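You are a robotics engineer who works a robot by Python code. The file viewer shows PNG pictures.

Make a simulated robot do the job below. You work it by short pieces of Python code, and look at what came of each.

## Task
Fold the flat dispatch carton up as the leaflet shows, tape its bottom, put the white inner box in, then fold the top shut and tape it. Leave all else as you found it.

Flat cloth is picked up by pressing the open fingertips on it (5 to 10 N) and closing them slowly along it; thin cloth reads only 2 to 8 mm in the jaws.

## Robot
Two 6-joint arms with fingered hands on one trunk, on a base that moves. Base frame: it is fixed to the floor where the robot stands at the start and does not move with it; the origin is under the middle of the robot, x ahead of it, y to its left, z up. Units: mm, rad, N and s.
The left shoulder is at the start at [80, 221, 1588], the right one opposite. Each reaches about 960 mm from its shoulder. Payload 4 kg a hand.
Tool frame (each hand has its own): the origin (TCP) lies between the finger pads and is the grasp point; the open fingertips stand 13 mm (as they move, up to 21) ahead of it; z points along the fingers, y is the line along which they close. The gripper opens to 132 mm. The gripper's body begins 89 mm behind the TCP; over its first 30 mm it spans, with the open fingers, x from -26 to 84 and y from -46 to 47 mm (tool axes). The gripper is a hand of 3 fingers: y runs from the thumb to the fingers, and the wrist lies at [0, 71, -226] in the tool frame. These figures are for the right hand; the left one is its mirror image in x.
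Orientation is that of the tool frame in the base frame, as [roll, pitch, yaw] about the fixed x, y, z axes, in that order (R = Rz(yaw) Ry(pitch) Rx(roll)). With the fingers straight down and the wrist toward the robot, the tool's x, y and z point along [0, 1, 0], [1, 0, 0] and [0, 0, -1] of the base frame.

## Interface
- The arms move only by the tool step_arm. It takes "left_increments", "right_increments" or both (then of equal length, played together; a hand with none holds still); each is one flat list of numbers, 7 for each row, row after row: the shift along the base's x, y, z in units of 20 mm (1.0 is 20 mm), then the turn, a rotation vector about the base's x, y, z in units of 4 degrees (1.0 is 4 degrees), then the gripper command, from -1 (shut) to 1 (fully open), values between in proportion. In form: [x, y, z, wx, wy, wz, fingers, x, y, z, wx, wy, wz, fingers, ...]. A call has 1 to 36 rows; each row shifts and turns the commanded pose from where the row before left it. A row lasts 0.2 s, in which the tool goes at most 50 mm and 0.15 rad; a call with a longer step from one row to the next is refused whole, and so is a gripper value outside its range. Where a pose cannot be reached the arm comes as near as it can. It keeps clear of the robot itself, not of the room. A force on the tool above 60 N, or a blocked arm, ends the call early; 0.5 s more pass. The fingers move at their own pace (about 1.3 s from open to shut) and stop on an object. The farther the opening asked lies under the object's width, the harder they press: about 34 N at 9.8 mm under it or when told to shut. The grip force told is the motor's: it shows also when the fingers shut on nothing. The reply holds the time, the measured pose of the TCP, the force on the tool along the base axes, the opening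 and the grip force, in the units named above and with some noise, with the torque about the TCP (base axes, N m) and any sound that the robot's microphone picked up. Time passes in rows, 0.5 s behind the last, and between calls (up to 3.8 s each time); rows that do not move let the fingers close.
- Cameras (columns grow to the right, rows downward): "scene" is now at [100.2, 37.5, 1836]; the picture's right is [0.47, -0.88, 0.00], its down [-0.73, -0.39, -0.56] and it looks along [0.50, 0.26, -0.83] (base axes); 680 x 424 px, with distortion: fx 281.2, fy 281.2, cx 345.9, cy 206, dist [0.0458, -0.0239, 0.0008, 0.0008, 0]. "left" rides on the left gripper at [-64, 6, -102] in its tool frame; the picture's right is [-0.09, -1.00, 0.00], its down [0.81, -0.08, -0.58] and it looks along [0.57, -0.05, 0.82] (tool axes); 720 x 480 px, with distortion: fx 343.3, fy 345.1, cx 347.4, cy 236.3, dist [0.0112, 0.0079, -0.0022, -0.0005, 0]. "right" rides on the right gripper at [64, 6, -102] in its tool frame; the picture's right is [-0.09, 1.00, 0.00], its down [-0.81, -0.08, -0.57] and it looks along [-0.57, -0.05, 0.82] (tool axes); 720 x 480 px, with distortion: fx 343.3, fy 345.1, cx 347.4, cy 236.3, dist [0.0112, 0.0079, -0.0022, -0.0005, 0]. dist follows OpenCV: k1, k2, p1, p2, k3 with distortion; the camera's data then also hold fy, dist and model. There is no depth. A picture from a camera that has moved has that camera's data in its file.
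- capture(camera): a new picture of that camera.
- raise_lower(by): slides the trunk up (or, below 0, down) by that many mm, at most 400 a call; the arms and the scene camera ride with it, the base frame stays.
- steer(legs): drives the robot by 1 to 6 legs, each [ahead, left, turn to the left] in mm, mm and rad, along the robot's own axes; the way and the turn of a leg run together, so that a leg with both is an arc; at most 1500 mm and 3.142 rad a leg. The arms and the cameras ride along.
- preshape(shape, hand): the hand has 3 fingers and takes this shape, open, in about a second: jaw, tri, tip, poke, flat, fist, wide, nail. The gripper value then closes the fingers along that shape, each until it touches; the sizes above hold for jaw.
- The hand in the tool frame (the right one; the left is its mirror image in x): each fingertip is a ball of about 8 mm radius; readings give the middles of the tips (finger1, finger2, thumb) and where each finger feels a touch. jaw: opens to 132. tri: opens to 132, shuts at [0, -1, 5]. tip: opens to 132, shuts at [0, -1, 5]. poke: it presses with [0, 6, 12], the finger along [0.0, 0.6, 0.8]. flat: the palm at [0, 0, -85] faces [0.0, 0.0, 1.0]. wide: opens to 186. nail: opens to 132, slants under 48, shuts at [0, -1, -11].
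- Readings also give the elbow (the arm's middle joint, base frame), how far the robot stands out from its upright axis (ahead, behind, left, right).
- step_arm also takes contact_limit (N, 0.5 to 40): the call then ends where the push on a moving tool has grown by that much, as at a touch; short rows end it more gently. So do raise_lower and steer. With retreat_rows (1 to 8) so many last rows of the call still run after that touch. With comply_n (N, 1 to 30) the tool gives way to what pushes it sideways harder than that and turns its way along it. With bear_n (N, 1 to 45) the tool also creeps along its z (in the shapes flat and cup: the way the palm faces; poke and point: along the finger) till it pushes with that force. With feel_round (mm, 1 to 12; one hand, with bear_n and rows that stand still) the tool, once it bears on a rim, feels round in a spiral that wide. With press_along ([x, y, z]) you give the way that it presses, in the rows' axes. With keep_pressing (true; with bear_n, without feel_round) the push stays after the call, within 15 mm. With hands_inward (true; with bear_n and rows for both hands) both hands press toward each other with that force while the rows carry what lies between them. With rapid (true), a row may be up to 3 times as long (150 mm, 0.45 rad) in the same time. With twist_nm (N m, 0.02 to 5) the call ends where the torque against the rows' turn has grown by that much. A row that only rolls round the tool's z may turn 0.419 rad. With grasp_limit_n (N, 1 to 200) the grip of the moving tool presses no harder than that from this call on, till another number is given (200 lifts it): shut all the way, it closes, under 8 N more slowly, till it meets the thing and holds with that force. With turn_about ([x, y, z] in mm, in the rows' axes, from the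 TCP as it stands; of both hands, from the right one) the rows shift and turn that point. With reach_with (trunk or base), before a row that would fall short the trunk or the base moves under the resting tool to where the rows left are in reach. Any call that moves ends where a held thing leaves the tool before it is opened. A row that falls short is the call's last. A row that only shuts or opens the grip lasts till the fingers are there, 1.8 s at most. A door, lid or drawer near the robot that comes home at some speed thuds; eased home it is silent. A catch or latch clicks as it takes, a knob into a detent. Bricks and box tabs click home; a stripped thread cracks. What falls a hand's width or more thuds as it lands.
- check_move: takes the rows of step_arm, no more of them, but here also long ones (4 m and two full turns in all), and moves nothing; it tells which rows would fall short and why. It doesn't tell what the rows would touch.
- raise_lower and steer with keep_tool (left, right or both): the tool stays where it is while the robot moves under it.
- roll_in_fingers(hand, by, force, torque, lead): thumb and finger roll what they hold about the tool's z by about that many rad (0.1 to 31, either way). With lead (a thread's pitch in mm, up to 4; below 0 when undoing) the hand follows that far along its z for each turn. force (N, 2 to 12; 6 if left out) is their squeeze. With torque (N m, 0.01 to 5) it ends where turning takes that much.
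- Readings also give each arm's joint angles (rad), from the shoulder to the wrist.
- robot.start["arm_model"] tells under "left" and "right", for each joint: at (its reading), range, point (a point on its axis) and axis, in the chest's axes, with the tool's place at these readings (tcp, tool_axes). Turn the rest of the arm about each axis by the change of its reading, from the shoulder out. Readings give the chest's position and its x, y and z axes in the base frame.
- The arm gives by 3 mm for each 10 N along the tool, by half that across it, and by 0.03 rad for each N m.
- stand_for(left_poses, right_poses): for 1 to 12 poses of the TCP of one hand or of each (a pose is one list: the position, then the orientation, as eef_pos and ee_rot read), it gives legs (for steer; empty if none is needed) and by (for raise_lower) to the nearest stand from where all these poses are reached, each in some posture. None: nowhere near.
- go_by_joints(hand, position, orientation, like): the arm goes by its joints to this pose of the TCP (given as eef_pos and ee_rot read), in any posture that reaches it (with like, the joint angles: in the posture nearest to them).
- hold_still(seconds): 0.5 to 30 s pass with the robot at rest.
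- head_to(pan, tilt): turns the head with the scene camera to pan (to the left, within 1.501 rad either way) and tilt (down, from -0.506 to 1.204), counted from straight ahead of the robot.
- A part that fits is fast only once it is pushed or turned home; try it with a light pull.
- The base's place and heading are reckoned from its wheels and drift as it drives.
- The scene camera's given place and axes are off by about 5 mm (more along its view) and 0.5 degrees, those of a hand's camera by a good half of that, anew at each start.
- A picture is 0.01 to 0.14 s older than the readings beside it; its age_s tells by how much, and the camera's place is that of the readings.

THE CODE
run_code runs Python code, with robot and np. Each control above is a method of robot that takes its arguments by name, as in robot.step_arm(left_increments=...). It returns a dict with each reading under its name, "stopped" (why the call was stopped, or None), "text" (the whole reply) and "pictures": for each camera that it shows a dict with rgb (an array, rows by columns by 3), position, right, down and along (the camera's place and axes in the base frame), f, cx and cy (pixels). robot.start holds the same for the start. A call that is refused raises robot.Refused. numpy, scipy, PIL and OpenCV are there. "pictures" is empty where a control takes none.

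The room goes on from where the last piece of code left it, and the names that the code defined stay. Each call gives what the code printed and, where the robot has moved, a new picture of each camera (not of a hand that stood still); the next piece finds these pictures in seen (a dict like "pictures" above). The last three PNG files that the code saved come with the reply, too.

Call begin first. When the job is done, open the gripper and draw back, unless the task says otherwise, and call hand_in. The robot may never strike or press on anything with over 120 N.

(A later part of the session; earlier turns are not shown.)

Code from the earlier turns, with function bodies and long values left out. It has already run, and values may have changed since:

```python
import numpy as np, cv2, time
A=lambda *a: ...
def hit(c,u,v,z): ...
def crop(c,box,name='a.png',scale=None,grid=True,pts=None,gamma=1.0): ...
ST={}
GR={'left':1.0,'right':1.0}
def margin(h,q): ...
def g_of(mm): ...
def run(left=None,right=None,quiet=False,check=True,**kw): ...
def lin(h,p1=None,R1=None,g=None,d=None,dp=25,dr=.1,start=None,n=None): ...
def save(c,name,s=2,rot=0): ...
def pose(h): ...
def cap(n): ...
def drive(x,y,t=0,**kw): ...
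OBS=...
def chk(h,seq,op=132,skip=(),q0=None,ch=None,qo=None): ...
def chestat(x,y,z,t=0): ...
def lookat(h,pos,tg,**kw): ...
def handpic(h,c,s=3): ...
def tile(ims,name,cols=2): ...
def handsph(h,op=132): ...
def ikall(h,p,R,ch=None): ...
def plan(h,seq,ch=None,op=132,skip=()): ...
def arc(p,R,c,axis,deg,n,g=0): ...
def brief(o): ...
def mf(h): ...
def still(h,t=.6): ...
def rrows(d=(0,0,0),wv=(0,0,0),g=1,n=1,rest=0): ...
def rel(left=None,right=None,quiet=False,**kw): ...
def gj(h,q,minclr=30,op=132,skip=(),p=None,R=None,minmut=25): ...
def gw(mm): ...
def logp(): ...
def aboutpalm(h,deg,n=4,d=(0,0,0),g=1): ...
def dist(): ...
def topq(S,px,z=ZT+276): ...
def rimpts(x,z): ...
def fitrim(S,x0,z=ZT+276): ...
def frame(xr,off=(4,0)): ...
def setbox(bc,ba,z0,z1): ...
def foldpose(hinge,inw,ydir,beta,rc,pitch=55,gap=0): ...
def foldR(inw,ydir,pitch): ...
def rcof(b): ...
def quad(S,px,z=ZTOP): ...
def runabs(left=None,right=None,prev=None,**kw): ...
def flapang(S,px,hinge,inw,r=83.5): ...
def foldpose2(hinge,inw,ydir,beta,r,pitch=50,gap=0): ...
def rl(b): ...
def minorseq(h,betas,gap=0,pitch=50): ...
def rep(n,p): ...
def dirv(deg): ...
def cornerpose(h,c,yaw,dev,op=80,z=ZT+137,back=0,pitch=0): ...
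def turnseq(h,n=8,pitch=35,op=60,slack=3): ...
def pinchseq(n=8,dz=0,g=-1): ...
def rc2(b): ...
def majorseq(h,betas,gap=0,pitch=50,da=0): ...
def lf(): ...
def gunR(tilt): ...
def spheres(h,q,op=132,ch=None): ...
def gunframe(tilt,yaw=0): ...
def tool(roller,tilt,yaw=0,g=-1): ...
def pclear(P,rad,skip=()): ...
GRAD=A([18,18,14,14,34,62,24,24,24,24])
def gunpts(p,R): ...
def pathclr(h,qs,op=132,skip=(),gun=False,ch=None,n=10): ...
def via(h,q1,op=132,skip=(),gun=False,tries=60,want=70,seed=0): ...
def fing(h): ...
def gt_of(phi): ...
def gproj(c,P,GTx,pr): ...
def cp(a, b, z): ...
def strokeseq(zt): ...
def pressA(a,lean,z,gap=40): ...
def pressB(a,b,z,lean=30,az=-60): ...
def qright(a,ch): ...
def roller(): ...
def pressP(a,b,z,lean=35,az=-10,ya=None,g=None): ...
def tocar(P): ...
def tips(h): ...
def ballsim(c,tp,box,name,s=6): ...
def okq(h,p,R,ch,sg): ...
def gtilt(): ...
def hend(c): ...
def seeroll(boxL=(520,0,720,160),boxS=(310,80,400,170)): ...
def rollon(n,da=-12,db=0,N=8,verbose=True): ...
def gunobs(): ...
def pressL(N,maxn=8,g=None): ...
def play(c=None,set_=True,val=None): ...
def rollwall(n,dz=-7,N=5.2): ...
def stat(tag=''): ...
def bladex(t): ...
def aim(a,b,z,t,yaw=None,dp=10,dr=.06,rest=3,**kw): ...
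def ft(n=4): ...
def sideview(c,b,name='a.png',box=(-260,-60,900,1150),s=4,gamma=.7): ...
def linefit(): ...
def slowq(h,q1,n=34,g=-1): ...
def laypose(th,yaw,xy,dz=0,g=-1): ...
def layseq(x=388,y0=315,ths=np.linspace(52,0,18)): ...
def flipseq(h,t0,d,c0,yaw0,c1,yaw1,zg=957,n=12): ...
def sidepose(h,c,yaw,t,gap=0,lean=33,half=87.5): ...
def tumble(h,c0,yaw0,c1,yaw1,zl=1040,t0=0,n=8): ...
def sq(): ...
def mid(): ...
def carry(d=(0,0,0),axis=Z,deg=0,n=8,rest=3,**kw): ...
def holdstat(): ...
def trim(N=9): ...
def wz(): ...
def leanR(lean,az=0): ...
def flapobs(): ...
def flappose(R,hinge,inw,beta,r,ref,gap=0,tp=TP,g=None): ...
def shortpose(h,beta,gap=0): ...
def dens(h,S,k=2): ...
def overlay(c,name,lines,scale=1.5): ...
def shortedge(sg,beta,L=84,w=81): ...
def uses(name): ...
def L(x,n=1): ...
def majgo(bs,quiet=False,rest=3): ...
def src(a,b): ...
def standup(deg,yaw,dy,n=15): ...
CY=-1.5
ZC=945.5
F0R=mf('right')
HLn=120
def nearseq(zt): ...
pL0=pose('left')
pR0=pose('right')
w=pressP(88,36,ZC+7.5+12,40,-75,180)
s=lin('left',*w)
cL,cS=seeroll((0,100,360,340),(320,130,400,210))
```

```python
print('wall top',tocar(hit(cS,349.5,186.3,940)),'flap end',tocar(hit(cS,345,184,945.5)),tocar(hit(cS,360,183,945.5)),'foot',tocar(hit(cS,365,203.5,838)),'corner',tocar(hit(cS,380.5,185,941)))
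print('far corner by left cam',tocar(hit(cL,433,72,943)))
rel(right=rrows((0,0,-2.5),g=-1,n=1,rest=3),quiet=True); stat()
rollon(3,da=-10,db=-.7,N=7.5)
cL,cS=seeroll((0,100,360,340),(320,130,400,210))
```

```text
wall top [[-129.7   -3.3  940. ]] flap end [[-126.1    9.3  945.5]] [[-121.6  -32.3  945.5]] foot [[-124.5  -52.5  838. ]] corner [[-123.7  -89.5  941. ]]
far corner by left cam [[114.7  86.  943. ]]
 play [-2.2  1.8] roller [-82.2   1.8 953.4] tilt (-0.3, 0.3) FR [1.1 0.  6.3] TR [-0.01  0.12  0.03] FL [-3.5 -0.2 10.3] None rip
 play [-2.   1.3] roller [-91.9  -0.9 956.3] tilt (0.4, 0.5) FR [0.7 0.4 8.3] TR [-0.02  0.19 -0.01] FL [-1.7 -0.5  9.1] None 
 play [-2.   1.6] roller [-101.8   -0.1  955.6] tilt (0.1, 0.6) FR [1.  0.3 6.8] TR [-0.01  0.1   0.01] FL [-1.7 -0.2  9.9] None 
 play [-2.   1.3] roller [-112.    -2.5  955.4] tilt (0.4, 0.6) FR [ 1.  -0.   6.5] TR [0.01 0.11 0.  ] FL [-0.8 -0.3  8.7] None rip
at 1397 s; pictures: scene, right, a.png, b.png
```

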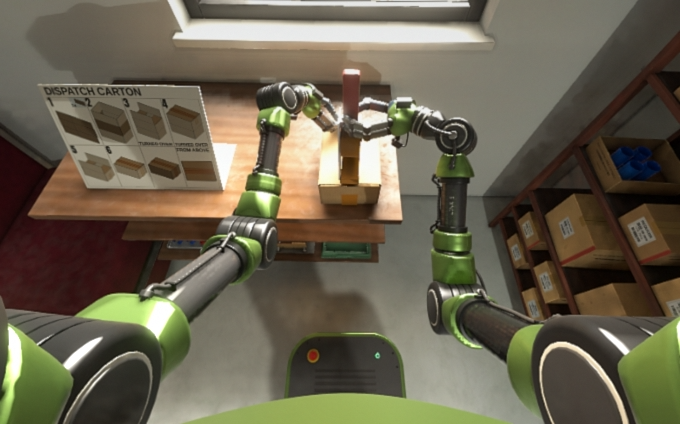

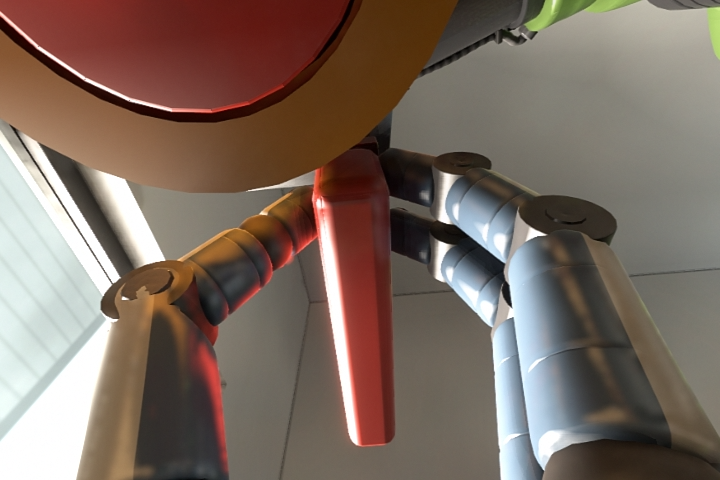

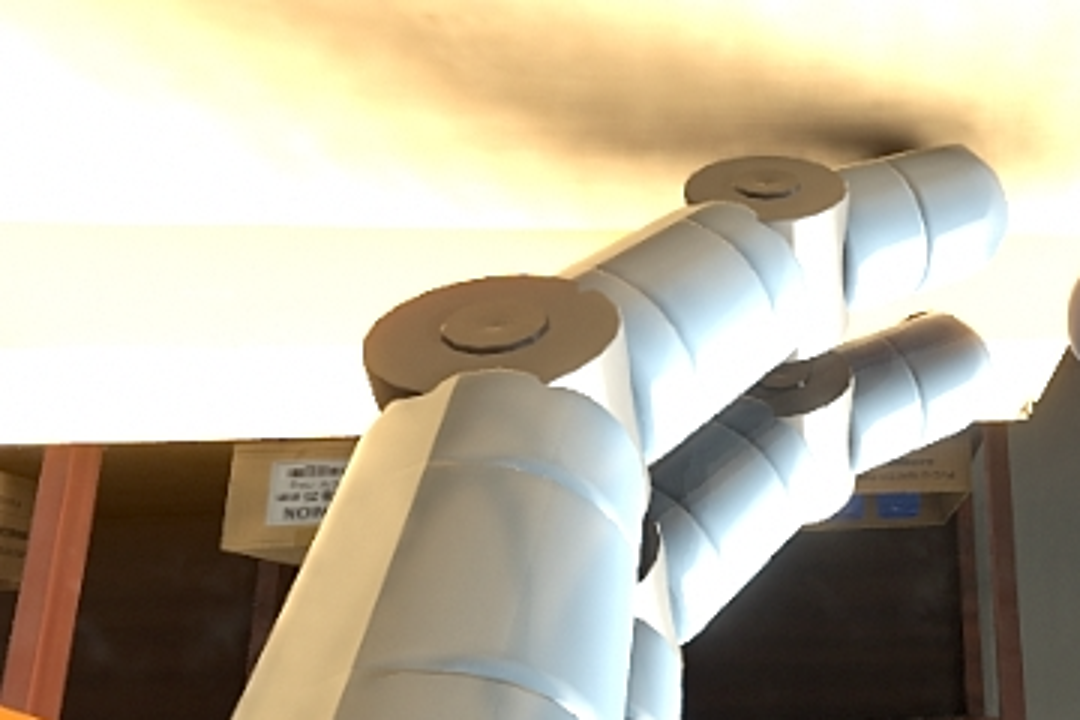

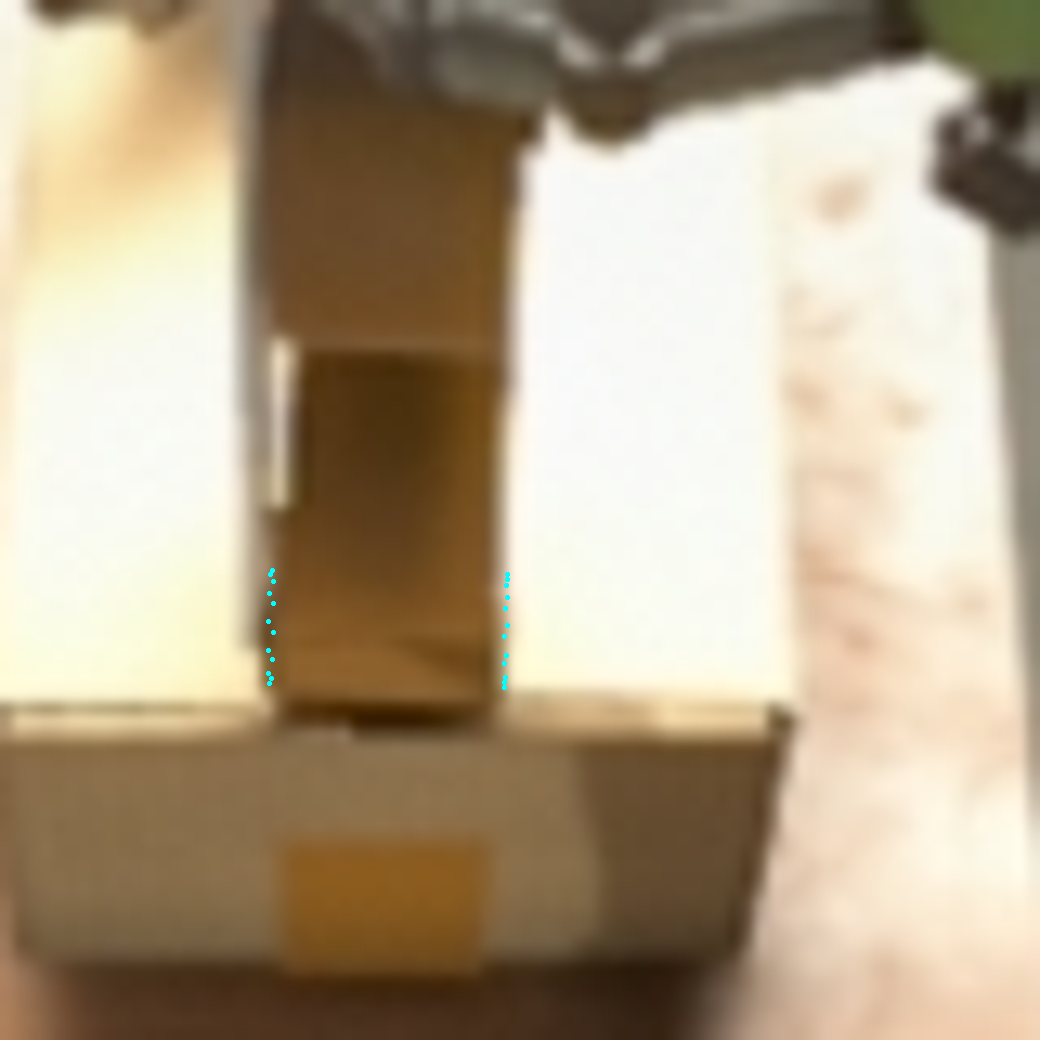

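```python
rollon(1,da=-4,N=7)
rel(right=rrows((0,0,4.5),g=-1,n=2,rest=3),quiet=True); stat()
OBS.pop('gunA'); OBS.pop('gunB')
h=aim(-119,-2,958,-20,dp=15)
h=aim(-125,-2,957.5,-40,dp=15)
h=aim(-134,-2,953.5,-60,yaw=-1,dp=15)
```

```text
play [-2.   1.1] roller [-118.8   -1.9  955.6] tilt (0.7, 0.5) FR [ 1.  -0.4  8.6] TR [ 0.03  0.17 -0.03] FL [-1.   0.   9.4] None 
 play [-2.   2.4] roller [-113.2   -2.3  956.8] tilt (-0.8, 0.7) FR [ 0.2 -0.1  0.3] TR [ 0.03  0.03 -0.02] FL [-1.6  0.1 10.1] None 
 play [-1.5  1.6] roller [-123.    -2.8  957.1] tilt (-19.0, 0.2) FR [-0.2  0.2  0.4] TR [-0.    0.11  0.01] FL [-1.2 -0.   9.7] None 
 play [-1.7  0.8] roller [-128.4   -1.1  956.9] tilt (-38.8, -0.2) FR [-0.2 -0.1  0.4] TR [0.   0.18 0.03] FL [-1.1  0.2  9.6] None 
(readout rejected)  play [-1.7  0.8] roller [-133.3   -0.8  953.6] tilt (-60.2, -0.0) FR [-0.1  0.   0.4] TR [-0.01  0.24  0.  ] FL [-0.6 -0.5  9.5] None
at 1405 s; pictures: scene, right
```

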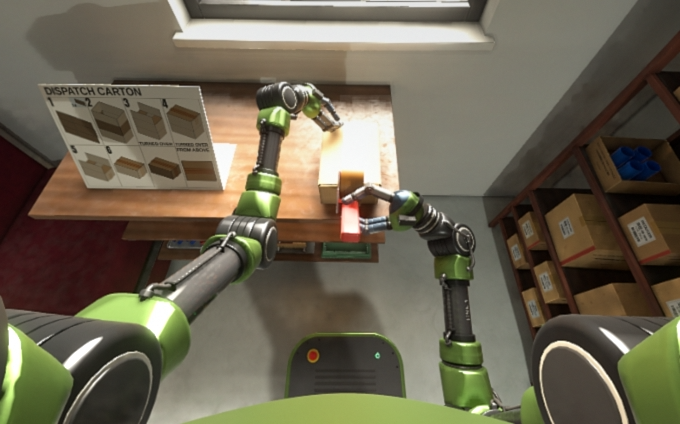

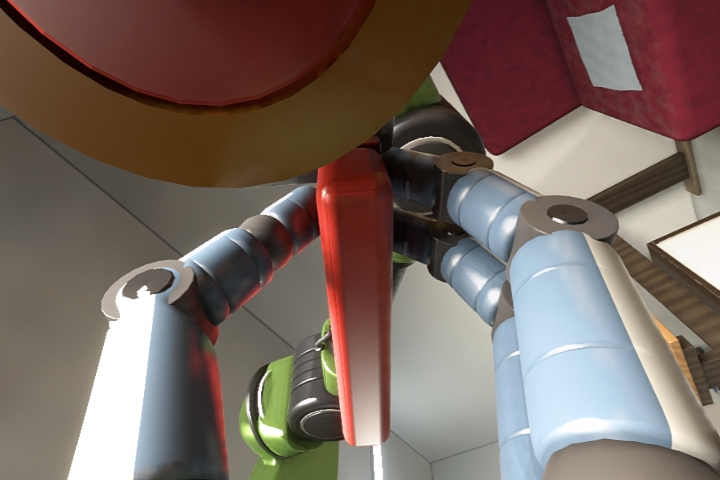

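```python
FIX=[-1.7,0.1]; stat()
h=aim(-141,-2,946,-75,yaw=-.5,dp=15)
h=aim(-143,-2,936,-88,yaw=0,dp=15)
cr=cap('right'); crop(cr,(320,400,420,470),'a.png')
```

```text
play [-1.7  0.1] roller [-134.8   -0.8  952. ] tilt (-59.5, -0.1) FR [-0.1  0.   0.4] TR [-0.01  0.24  0.  ] FL [-0.6 -0.5  9.5] None 
 play [-1.7  0.1] roller [-139.7   -2.1  945.8] tilt (-75.0, -0.2) FR [-0.1  0.  -0.1] TR [-0.01  0.23  0.02] FL [-1.   0.2 10. ] None 
 play [-1.7  0.1] roller [-143.3   -4.4  934.1] tilt (-88.1, 0.1) FR [-0.1 -0.3 -0.5] TR [ 0.03  0.18 -0.01] FL [-1.4  0.3  9.6] None
at 1409 s; pictures: scene, right, a.png
```

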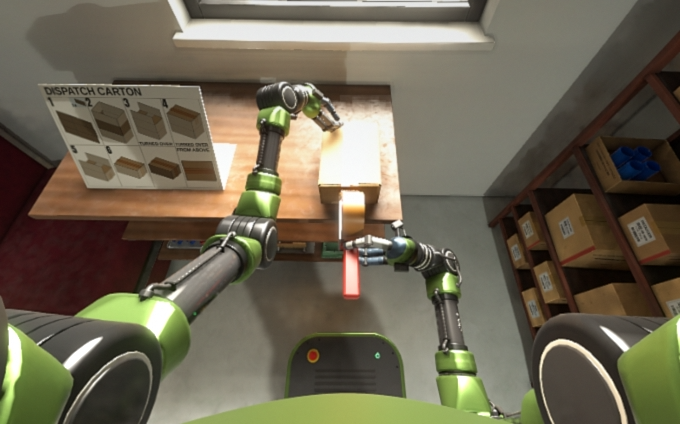

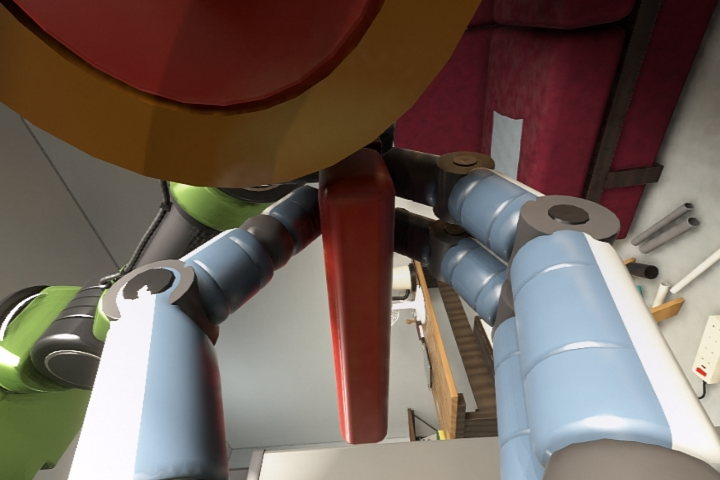

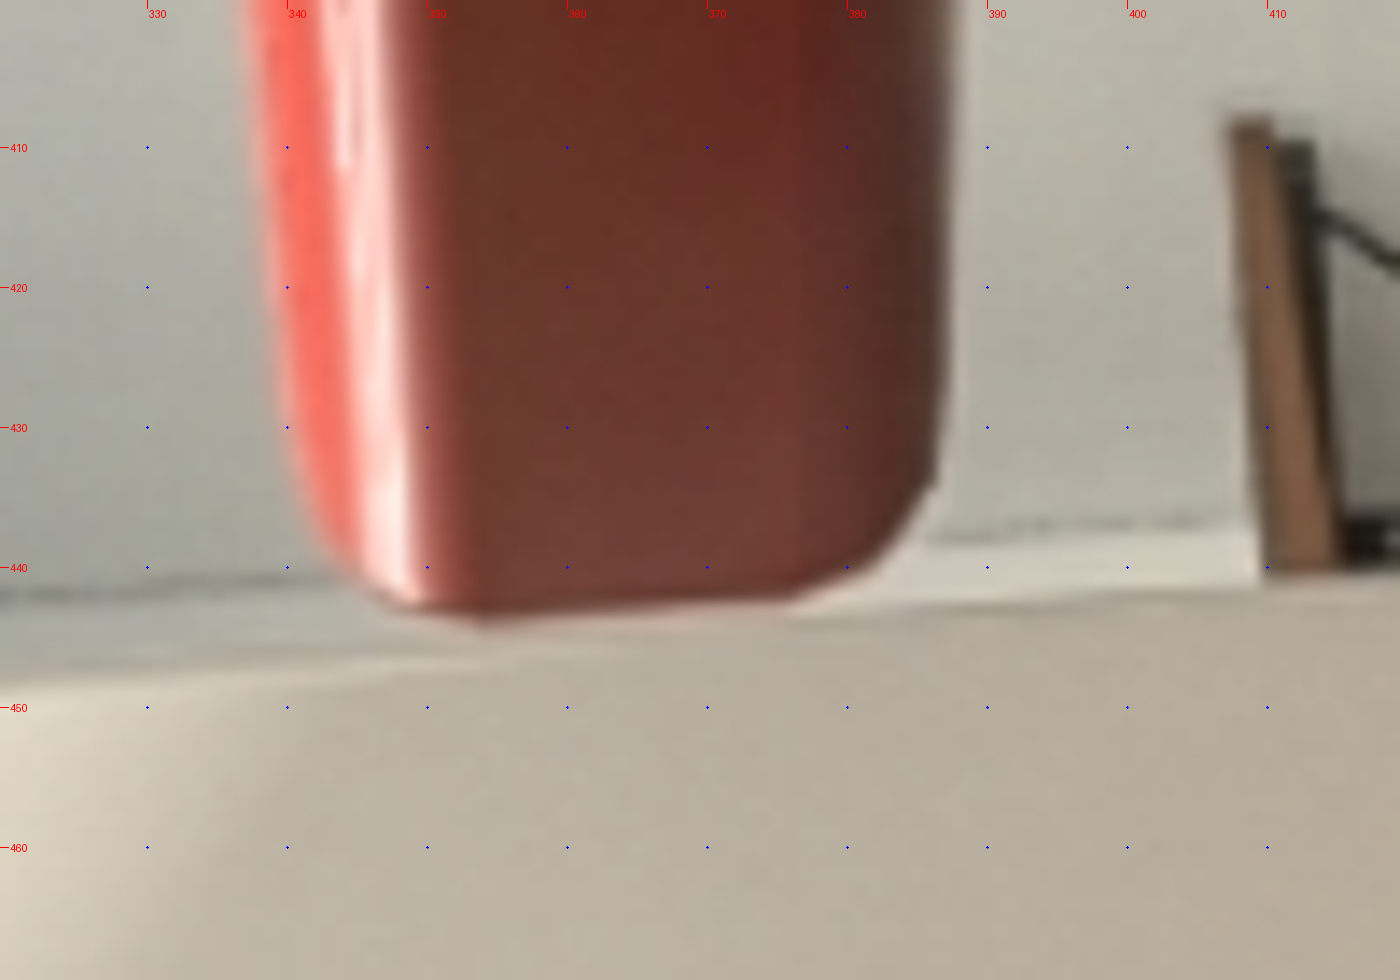

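```python
FIX=[-1.2,-0.4]
rel(left=rrows((0,0,-1.5),g=GR['left'],n=1,rest=3),right=rrows(dirv(CY+90)*2+A([0,0,-1]),g=-1,n=1,rest=3),quiet=True); stat()
for i in range(10):
    fx=-(mf('right')-F0R)[0]
    if fx>4.8: break
    rel(right=rrows(dirv(CY)*(2.5 if fx<3 else 1.3),g=-1,n=1,rest=4),quiet=True); stat()
cS=cap('scene'); crop(cS,(310,160,390,240),'a.png')
```

```text
play [-1.2 -0.4] roller [-144.1   -3.   932.2] tilt (-87.7, 0.1) FR [ 0.1  0.1 -0.4] TR [-0.02  0.24 -0.01] FL [-0.8 -0.5 11.2] None 
 play [-1.2 -0.4] roller [-141.7   -3.9  931.7] tilt (-87.6, 0.1) FR [ 0.5 -0.   0.3] TR [-0.04  0.22  0.02] FL [-1.2 -0.3 11.8] None 
 play [-1.2 -0.4] roller [-139.8   -3.4  931.6] tilt (-87.7, 0.1) FR [0.  0.  0.2] TR [0.   0.2  0.01] FL [-1.6  0.1 12.3] None 
 play [-1.2 -0.4] roller [-136.1   -3.4  932.4] tilt (-87.7, 0.1) FR [ 0.2  0.4 -0.1] TR [-0.02  0.24 -0.01] FL [-1.3  0.1 11.6] None 
 play [-1.2 -0.4] roller [-135.2   -2.2  932.8] tilt (-87.6, 0.1) FR [-1.9  0.1  0.5] TR [0.   0.32 0.02] FL [-1.4  0.3 12. ] None 
 play [-1.2 -0.4] roller [-133.5   -3.6  930.7] tilt (-87.3, 0.1) FR [-5.3  0.1  0.6] TR [-0.01  0.39  0.07] FL [-0.5 -0.5 11.3] None rip
at 1416 s; pictures: scene, right, a.png
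```

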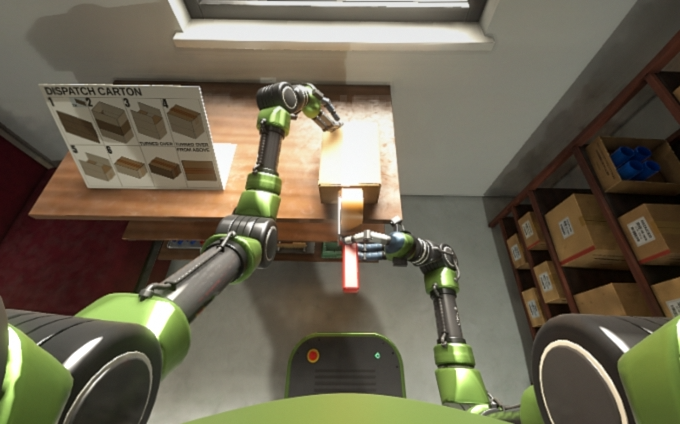

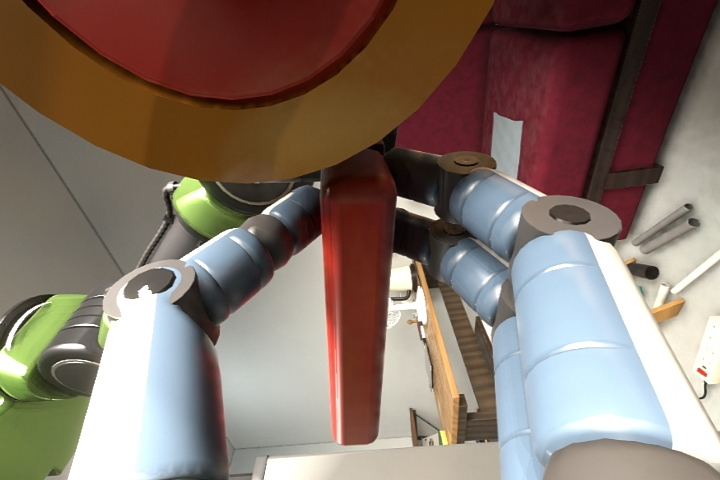

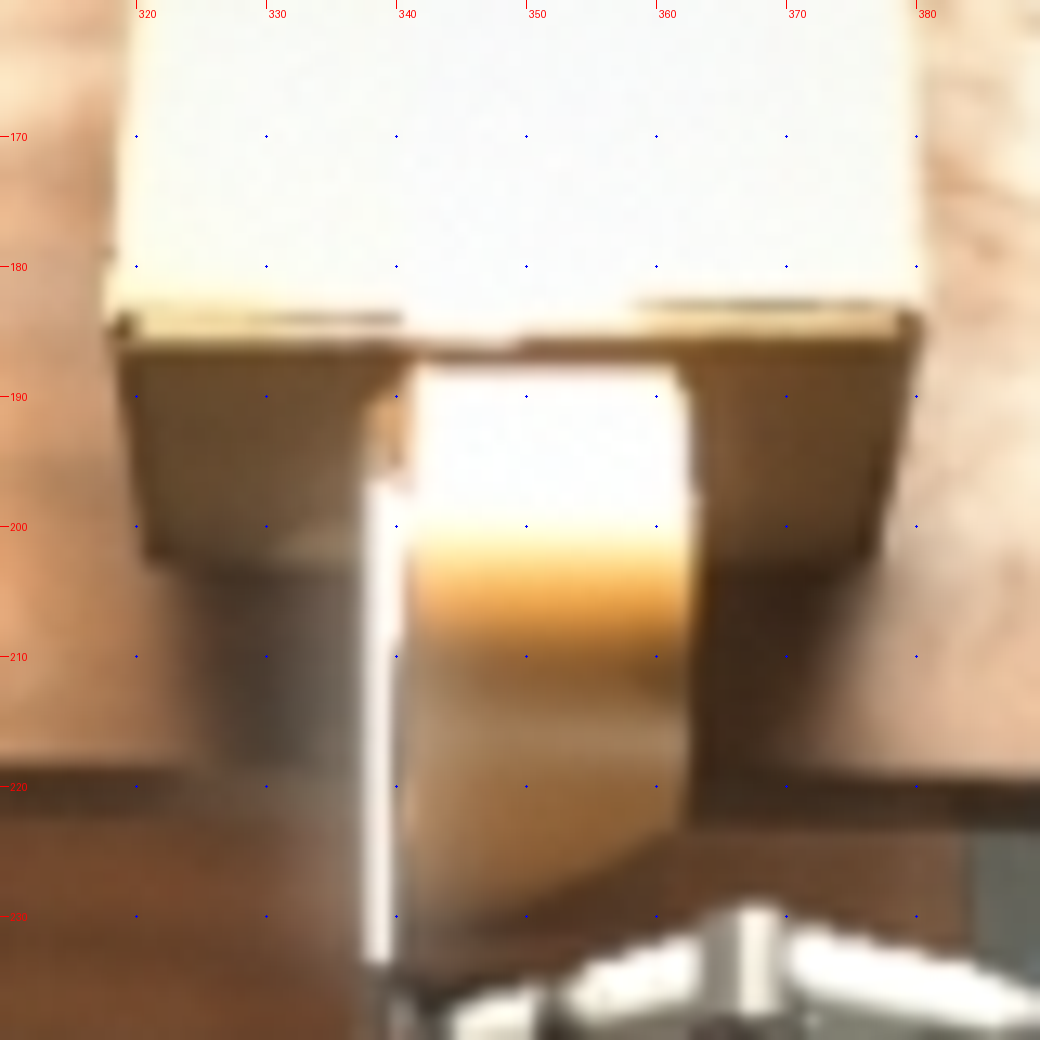

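```python
FIX=[-1.4,-2.7]; stat()
rollwall(4,dz=-6.5,N=5.4)
cS=cap('scene'); crop(cS,(310,160,390,240),'a.png')
cr=cap('right'); crop(cr,(310,400,410,470),'b.png')
```

```text
play [-1.4 -2.7] roller [-135.5   -2.9  923.4] tilt (-85.0, 0.0) FR [-5.3  0.1  0.6] TR [-0.01  0.39  0.07] FL [-0.5 -0.5 11.3] None 
 play [-1.4 -2.7] roller [-136.5   -1.3  918. ] tilt (-85.0, 0.0) FR [-3.3 -0.2  0.5] TR [0.01 0.33 0.05] FL [-0.5  0.  11.6] None 
 play [-1.4 -2.7] roller [-134.2   -1.6  912.4] tilt (-85.0, 0.0) FR [-4.6 -0.1  0.7] TR [-0.03  0.42  0.05] FL [-0.5  0.3 11.8] None 
 play [-1.4 -2.7] roller [-135.9   -2.6  905.1] tilt (-84.9, -0.0) FR [-5.5  0.1  0.7] TR [-0.    0.42  0.  ] FL [ 0.3 -0.2 10.9] None rip
 play [-1.4 -2.7] roller [-134.3   -0.4  899.3] tilt (-85.0, 0.0) FR [-5.4 -0.3  0.6] TR [0.02 0.41 0.04] FL [-0.2  0.3 11.8] None
at 1421 s; pictures: scene, right, a.png, b.png
```

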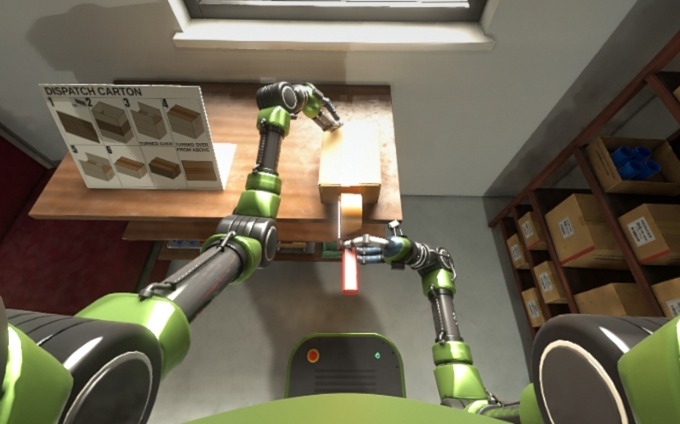

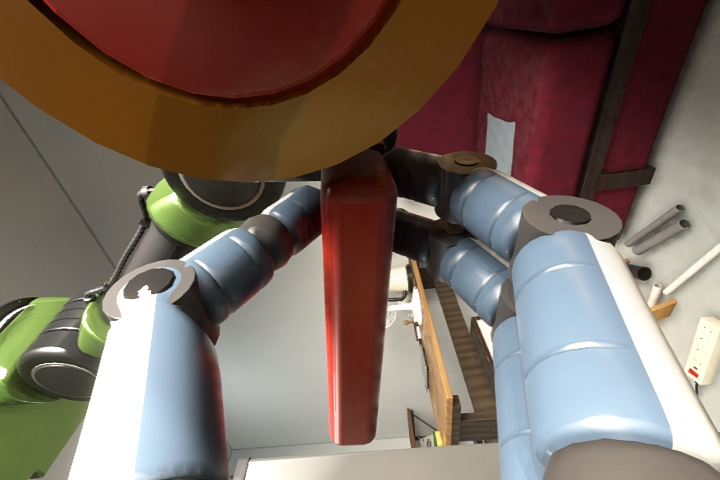

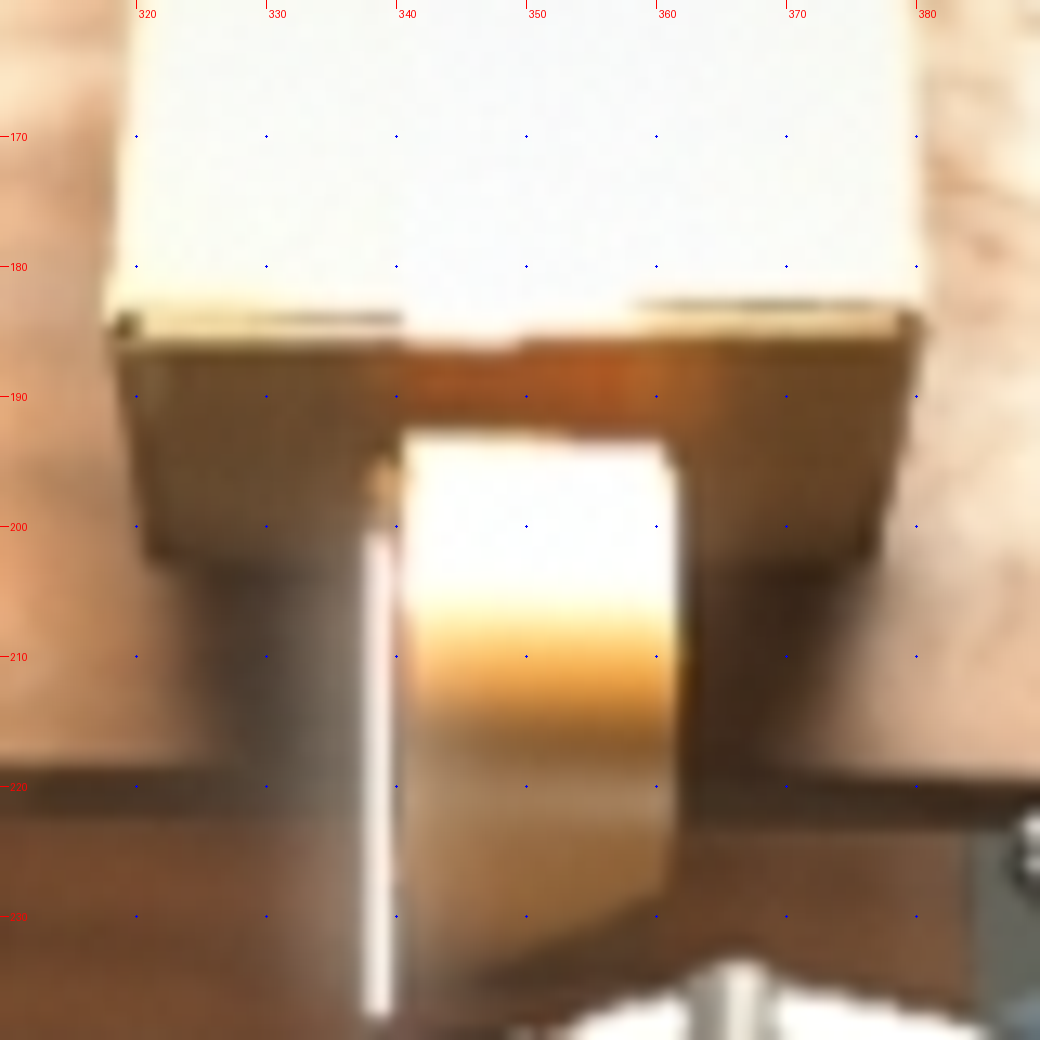

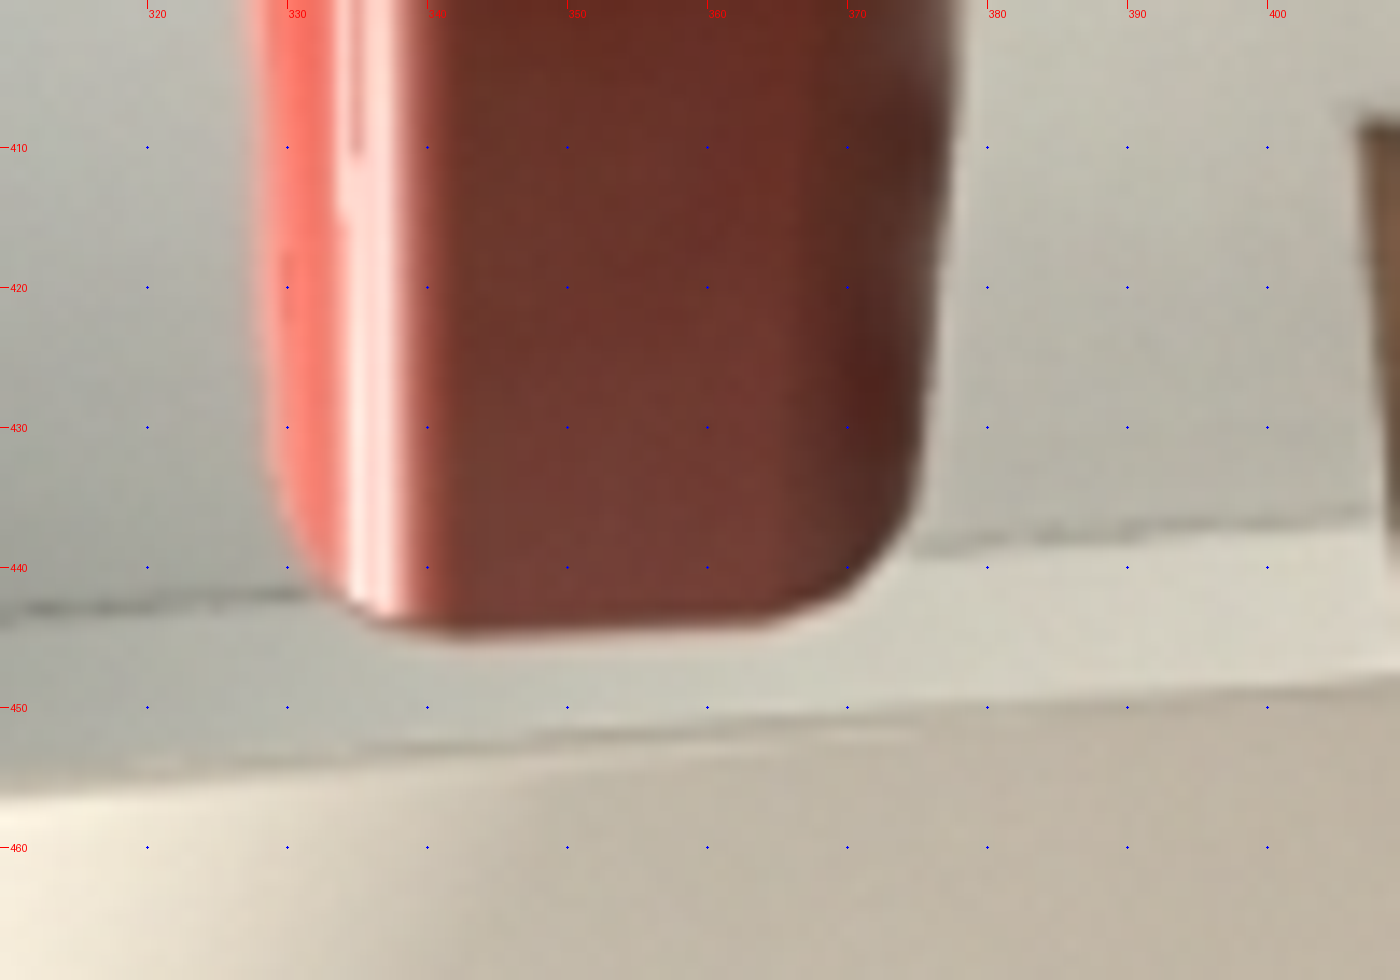

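```python
FIX=[-1.6,-3.3]; stat()
for i in range(4):
    rel(right=rrows(dirv(CY)*-2,g=-1,n=1,rest=4),quiet=True); stat()
    if -(mf('right')-F0R)[0]<.5: break
FIX=[-1.6,-1.5]; stat()
aim(-139,-2,895,-75,yaw=0); 
aim(-139,-2,893,-60,yaw=0)
aim(-139.5,-2,892.5,-48,yaw=0)
cr=cap('right'); crop(cr,(310,400,410,470),'b.png')
```

```text
play [-1.6 -3.3] roller [-134.9    0.2  897.5] tilt (-84.4, -0.0) FR [-5.4 -0.3  0.6] TR [0.02 0.41 0.04] FL [-0.2  0.3 11.8] None 
 play [-1.6 -3.3] roller [-135.2   -0.6  897.2] tilt (-84.4, -0.0) FR [-2.6  0.1 -0.2] TR [-0.04  0.38  0.06] FL [ 0.3  0.1 12. ] None 
 play [-1.6 -3.3] roller [-136.9   -2.5  898.9] tilt (-84.7, -0.1) FR [-0.4  0.1  0. ] TR [0.02 0.24 0.04] FL [ 0.2  0.  11.6] None 
 play [-1.6 -1.5] roller [-135.2   -2.6  904.5] tilt (-86.5, -0.0) FR [-0.4  0.1  0. ] TR [0.02 0.24 0.04] FL [ 0.2  0.  11.6] None 
 play [-1.6 -1.5] roller [-138.6    0.9  897.1] tilt (-75.2, 0.0) FR [ 0.1 -0.1  0.2] TR [-0.01  0.21  0.02] FL [-0.2 -0.1 12.1] None 
 play [-1.6 -1.5] roller [-138.9   -3.5  891.8] tilt (-60.1, -0.1) FR [ 0.4  0.1 -0. ] TR [ 0.01  0.21 -0.01] FL [-0.4  0.4 12.4] None 
 play [-1.6 -1.5] roller [-138.7   -3.   891.9] tilt (-48.1, -0.1) FR [0.2 0.1 0.2] TR [-0.01  0.14  0.  ] FL [-0.2  0.1 11.7] None
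at 1430 s; pictures: scene, right, b.png
```

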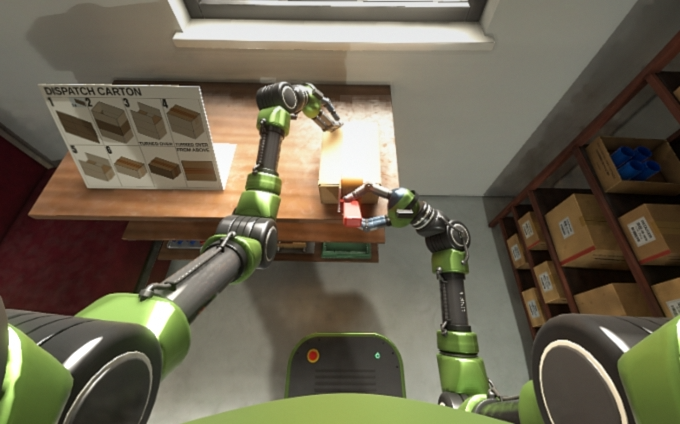

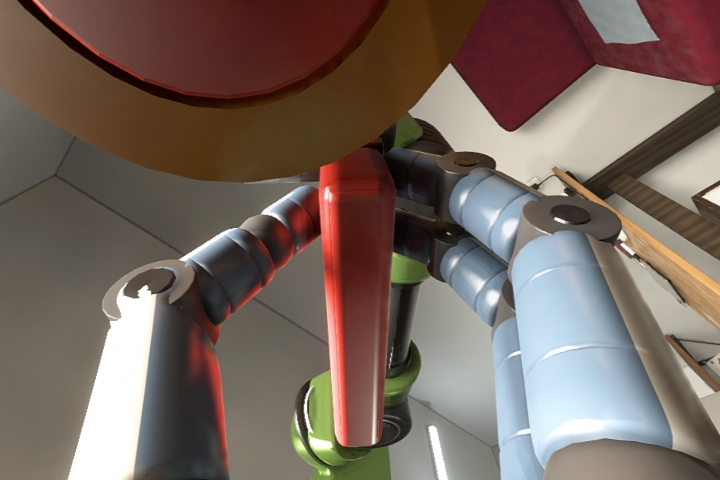

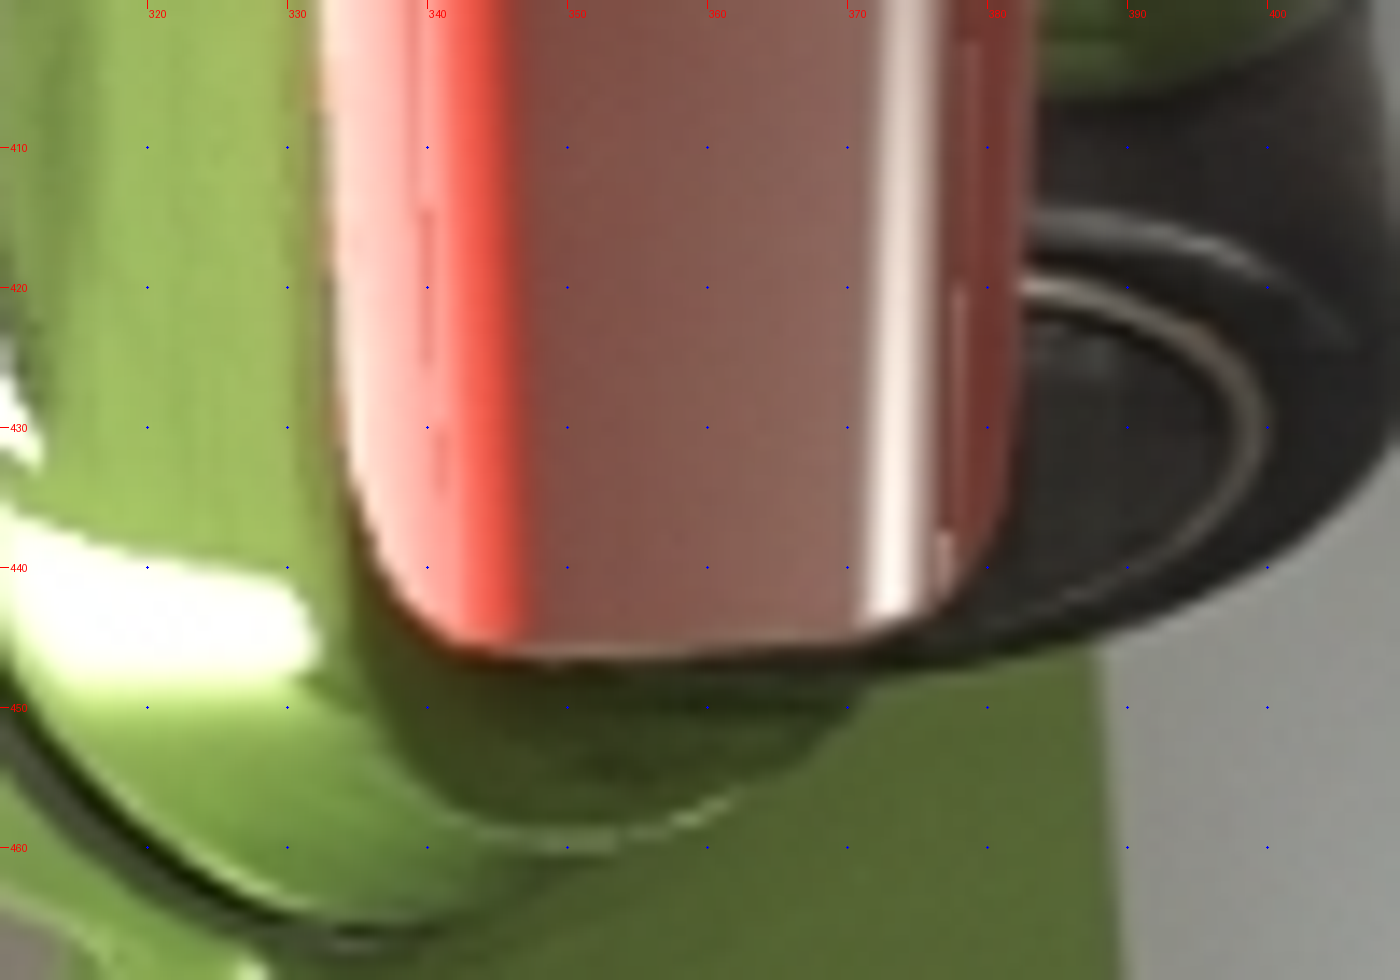

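```python
FIX=[-2,-1.6]
h=aim(-139,-2,893,-41,yaw=0)
for i in range(8):
    rel(right=rrows(dirv(CY)*1.5,wv=dirv(CY+90)*-.3,g=-1,n=1,rest=4),quiet=True); h=stat()
    if (h and 'snap' in h) or -(mf('right')-F0R)[0]>2.8: break
```

```text
play [-2.  -1.6] roller [-139.2    1.8  894.5] tilt (-40.6, -0.3) FR [0.3 0.1 0. ] TR [-0.02  0.19 -0.02] FL [-0.5 -0.3 12. ] None 
 play [-2.  -1.6] roller [-140.3   -0.6  893.7] tilt (-40.6, -0.3) FR [ 0.5 -0.2 -0.1] TR [-0.    0.14  0.01] FL [-0.6  0.3 11.6] None 
 play [-2.  -1.6] roller [-136.1    0.4  893.8] tilt (-41.1, -0.4) FR [ 0.2  0.  -0.1] TR [-0.02  0.19  0.04] FL [-0.5  0.  11.8] None 
 play [-2.  -1.6] roller [-133.9   -0.3  894.4] tilt (-41.4, -0.4) FR [-0.7 -0.1  0.4] TR [-0.04  0.26  0.04] FL [-0.4 -0.1 11.8] None 
 play [-2.  -1.6] roller [-132.7   -0.4  894.7] tilt (-41.4, -0.4) FR [-1.5  0.   1. ] TR [-0.06  0.3   0.04] FL [ 0.   0.1 11.5] None 
 play [-2.  -1.6] roller [-130.5   -1.2  893.9] tilt (-41.6, -0.2) FR [-2.1 -0.1  1.3] TR [-0.03  0.42  0.04] FL [-0.2  0.1 11.6] None snap
at 1440 s; pictures: scene, right
```

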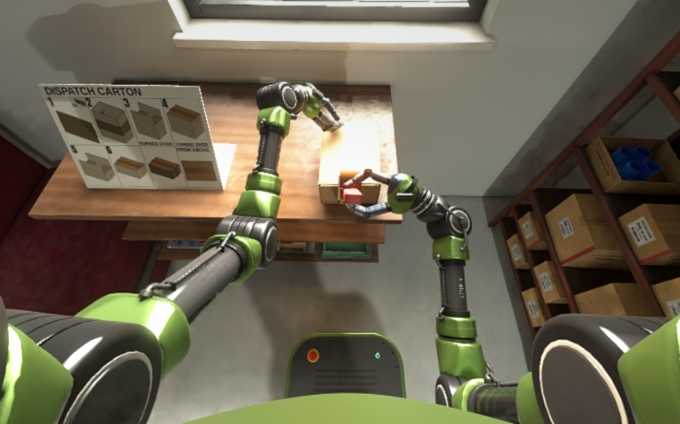

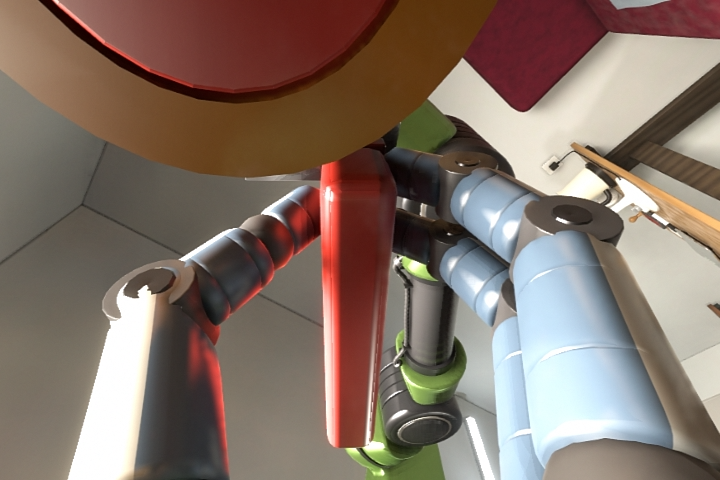

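```python
rel(right=rrows(dirv(CY)*-15,g=-1,n=4,rest=3),quiet=True); stat()
rel(right=rrows(dirv(CY)*-35+A([0,0,15]),g=-1,n=5,rest=3),quiet=True); stat()
p1,R1,_=tool(cp(-178,-15,992),-35,CY); p2,R2,_=tool(cp(-100,-130,1050),0,CY)
s=lin('right',p1,R1,-1); s+=lin('right',p2,R2,-1,start=(p1,R1),dr=.07)
print(chk('right',s,op=20),min(pclear(gunpts(a_,b_),GRAD) for a_,b_,_ in s))
run(right=s+[s[-1]]*2,quiet=True); FIX=None; stat()
rel(left=rrows((0,0,12),g=g_of(8),n=3)+rrows(dirv(CY+90)*90+A([0,0,60]),g=g_of(8),n=5,rest=2),quiet=True)
cS=cap('scene'); crop(cS,(300,110,400,215),'a.png',gamma=1.8)
```

```text
play [-2.  -1.6] roller [-143.4    0.2  894.7] tilt (-42.1, -0.1) FR [0.3 0.1 0. ] TR [-0.    0.17  0.04] FL [-0.2 -0.2 11.8] None 
 play [-2.  -1.6] roller [-179.3    0.4  909.8] tilt (-42.1, -0.1) FR [0.1 0.  0.2] TR [-0.01  0.17  0.02] FL [-0.3 -0.  11.5] None 
{'err': np.float64(0.0), 'mar': 0.2, 'clr': (132, 'carton', 16), 'mut': (132, 21, 8), 'q': [0.3, 0.45, 0.0, 1.9, -1.9, 1.3, 0.79]} (29, 'carton')
 play [-1.7 -1.1] roller [ -96.1 -133.  1051.2] tilt (-0.6, -0.0) FR [ 0.1 -0.  -0. ] TR [0.   0.01 0.  ] FL [-0.6  0.9 11.6] None
at 1451 s; pictures: scene, right, left, a.png
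```

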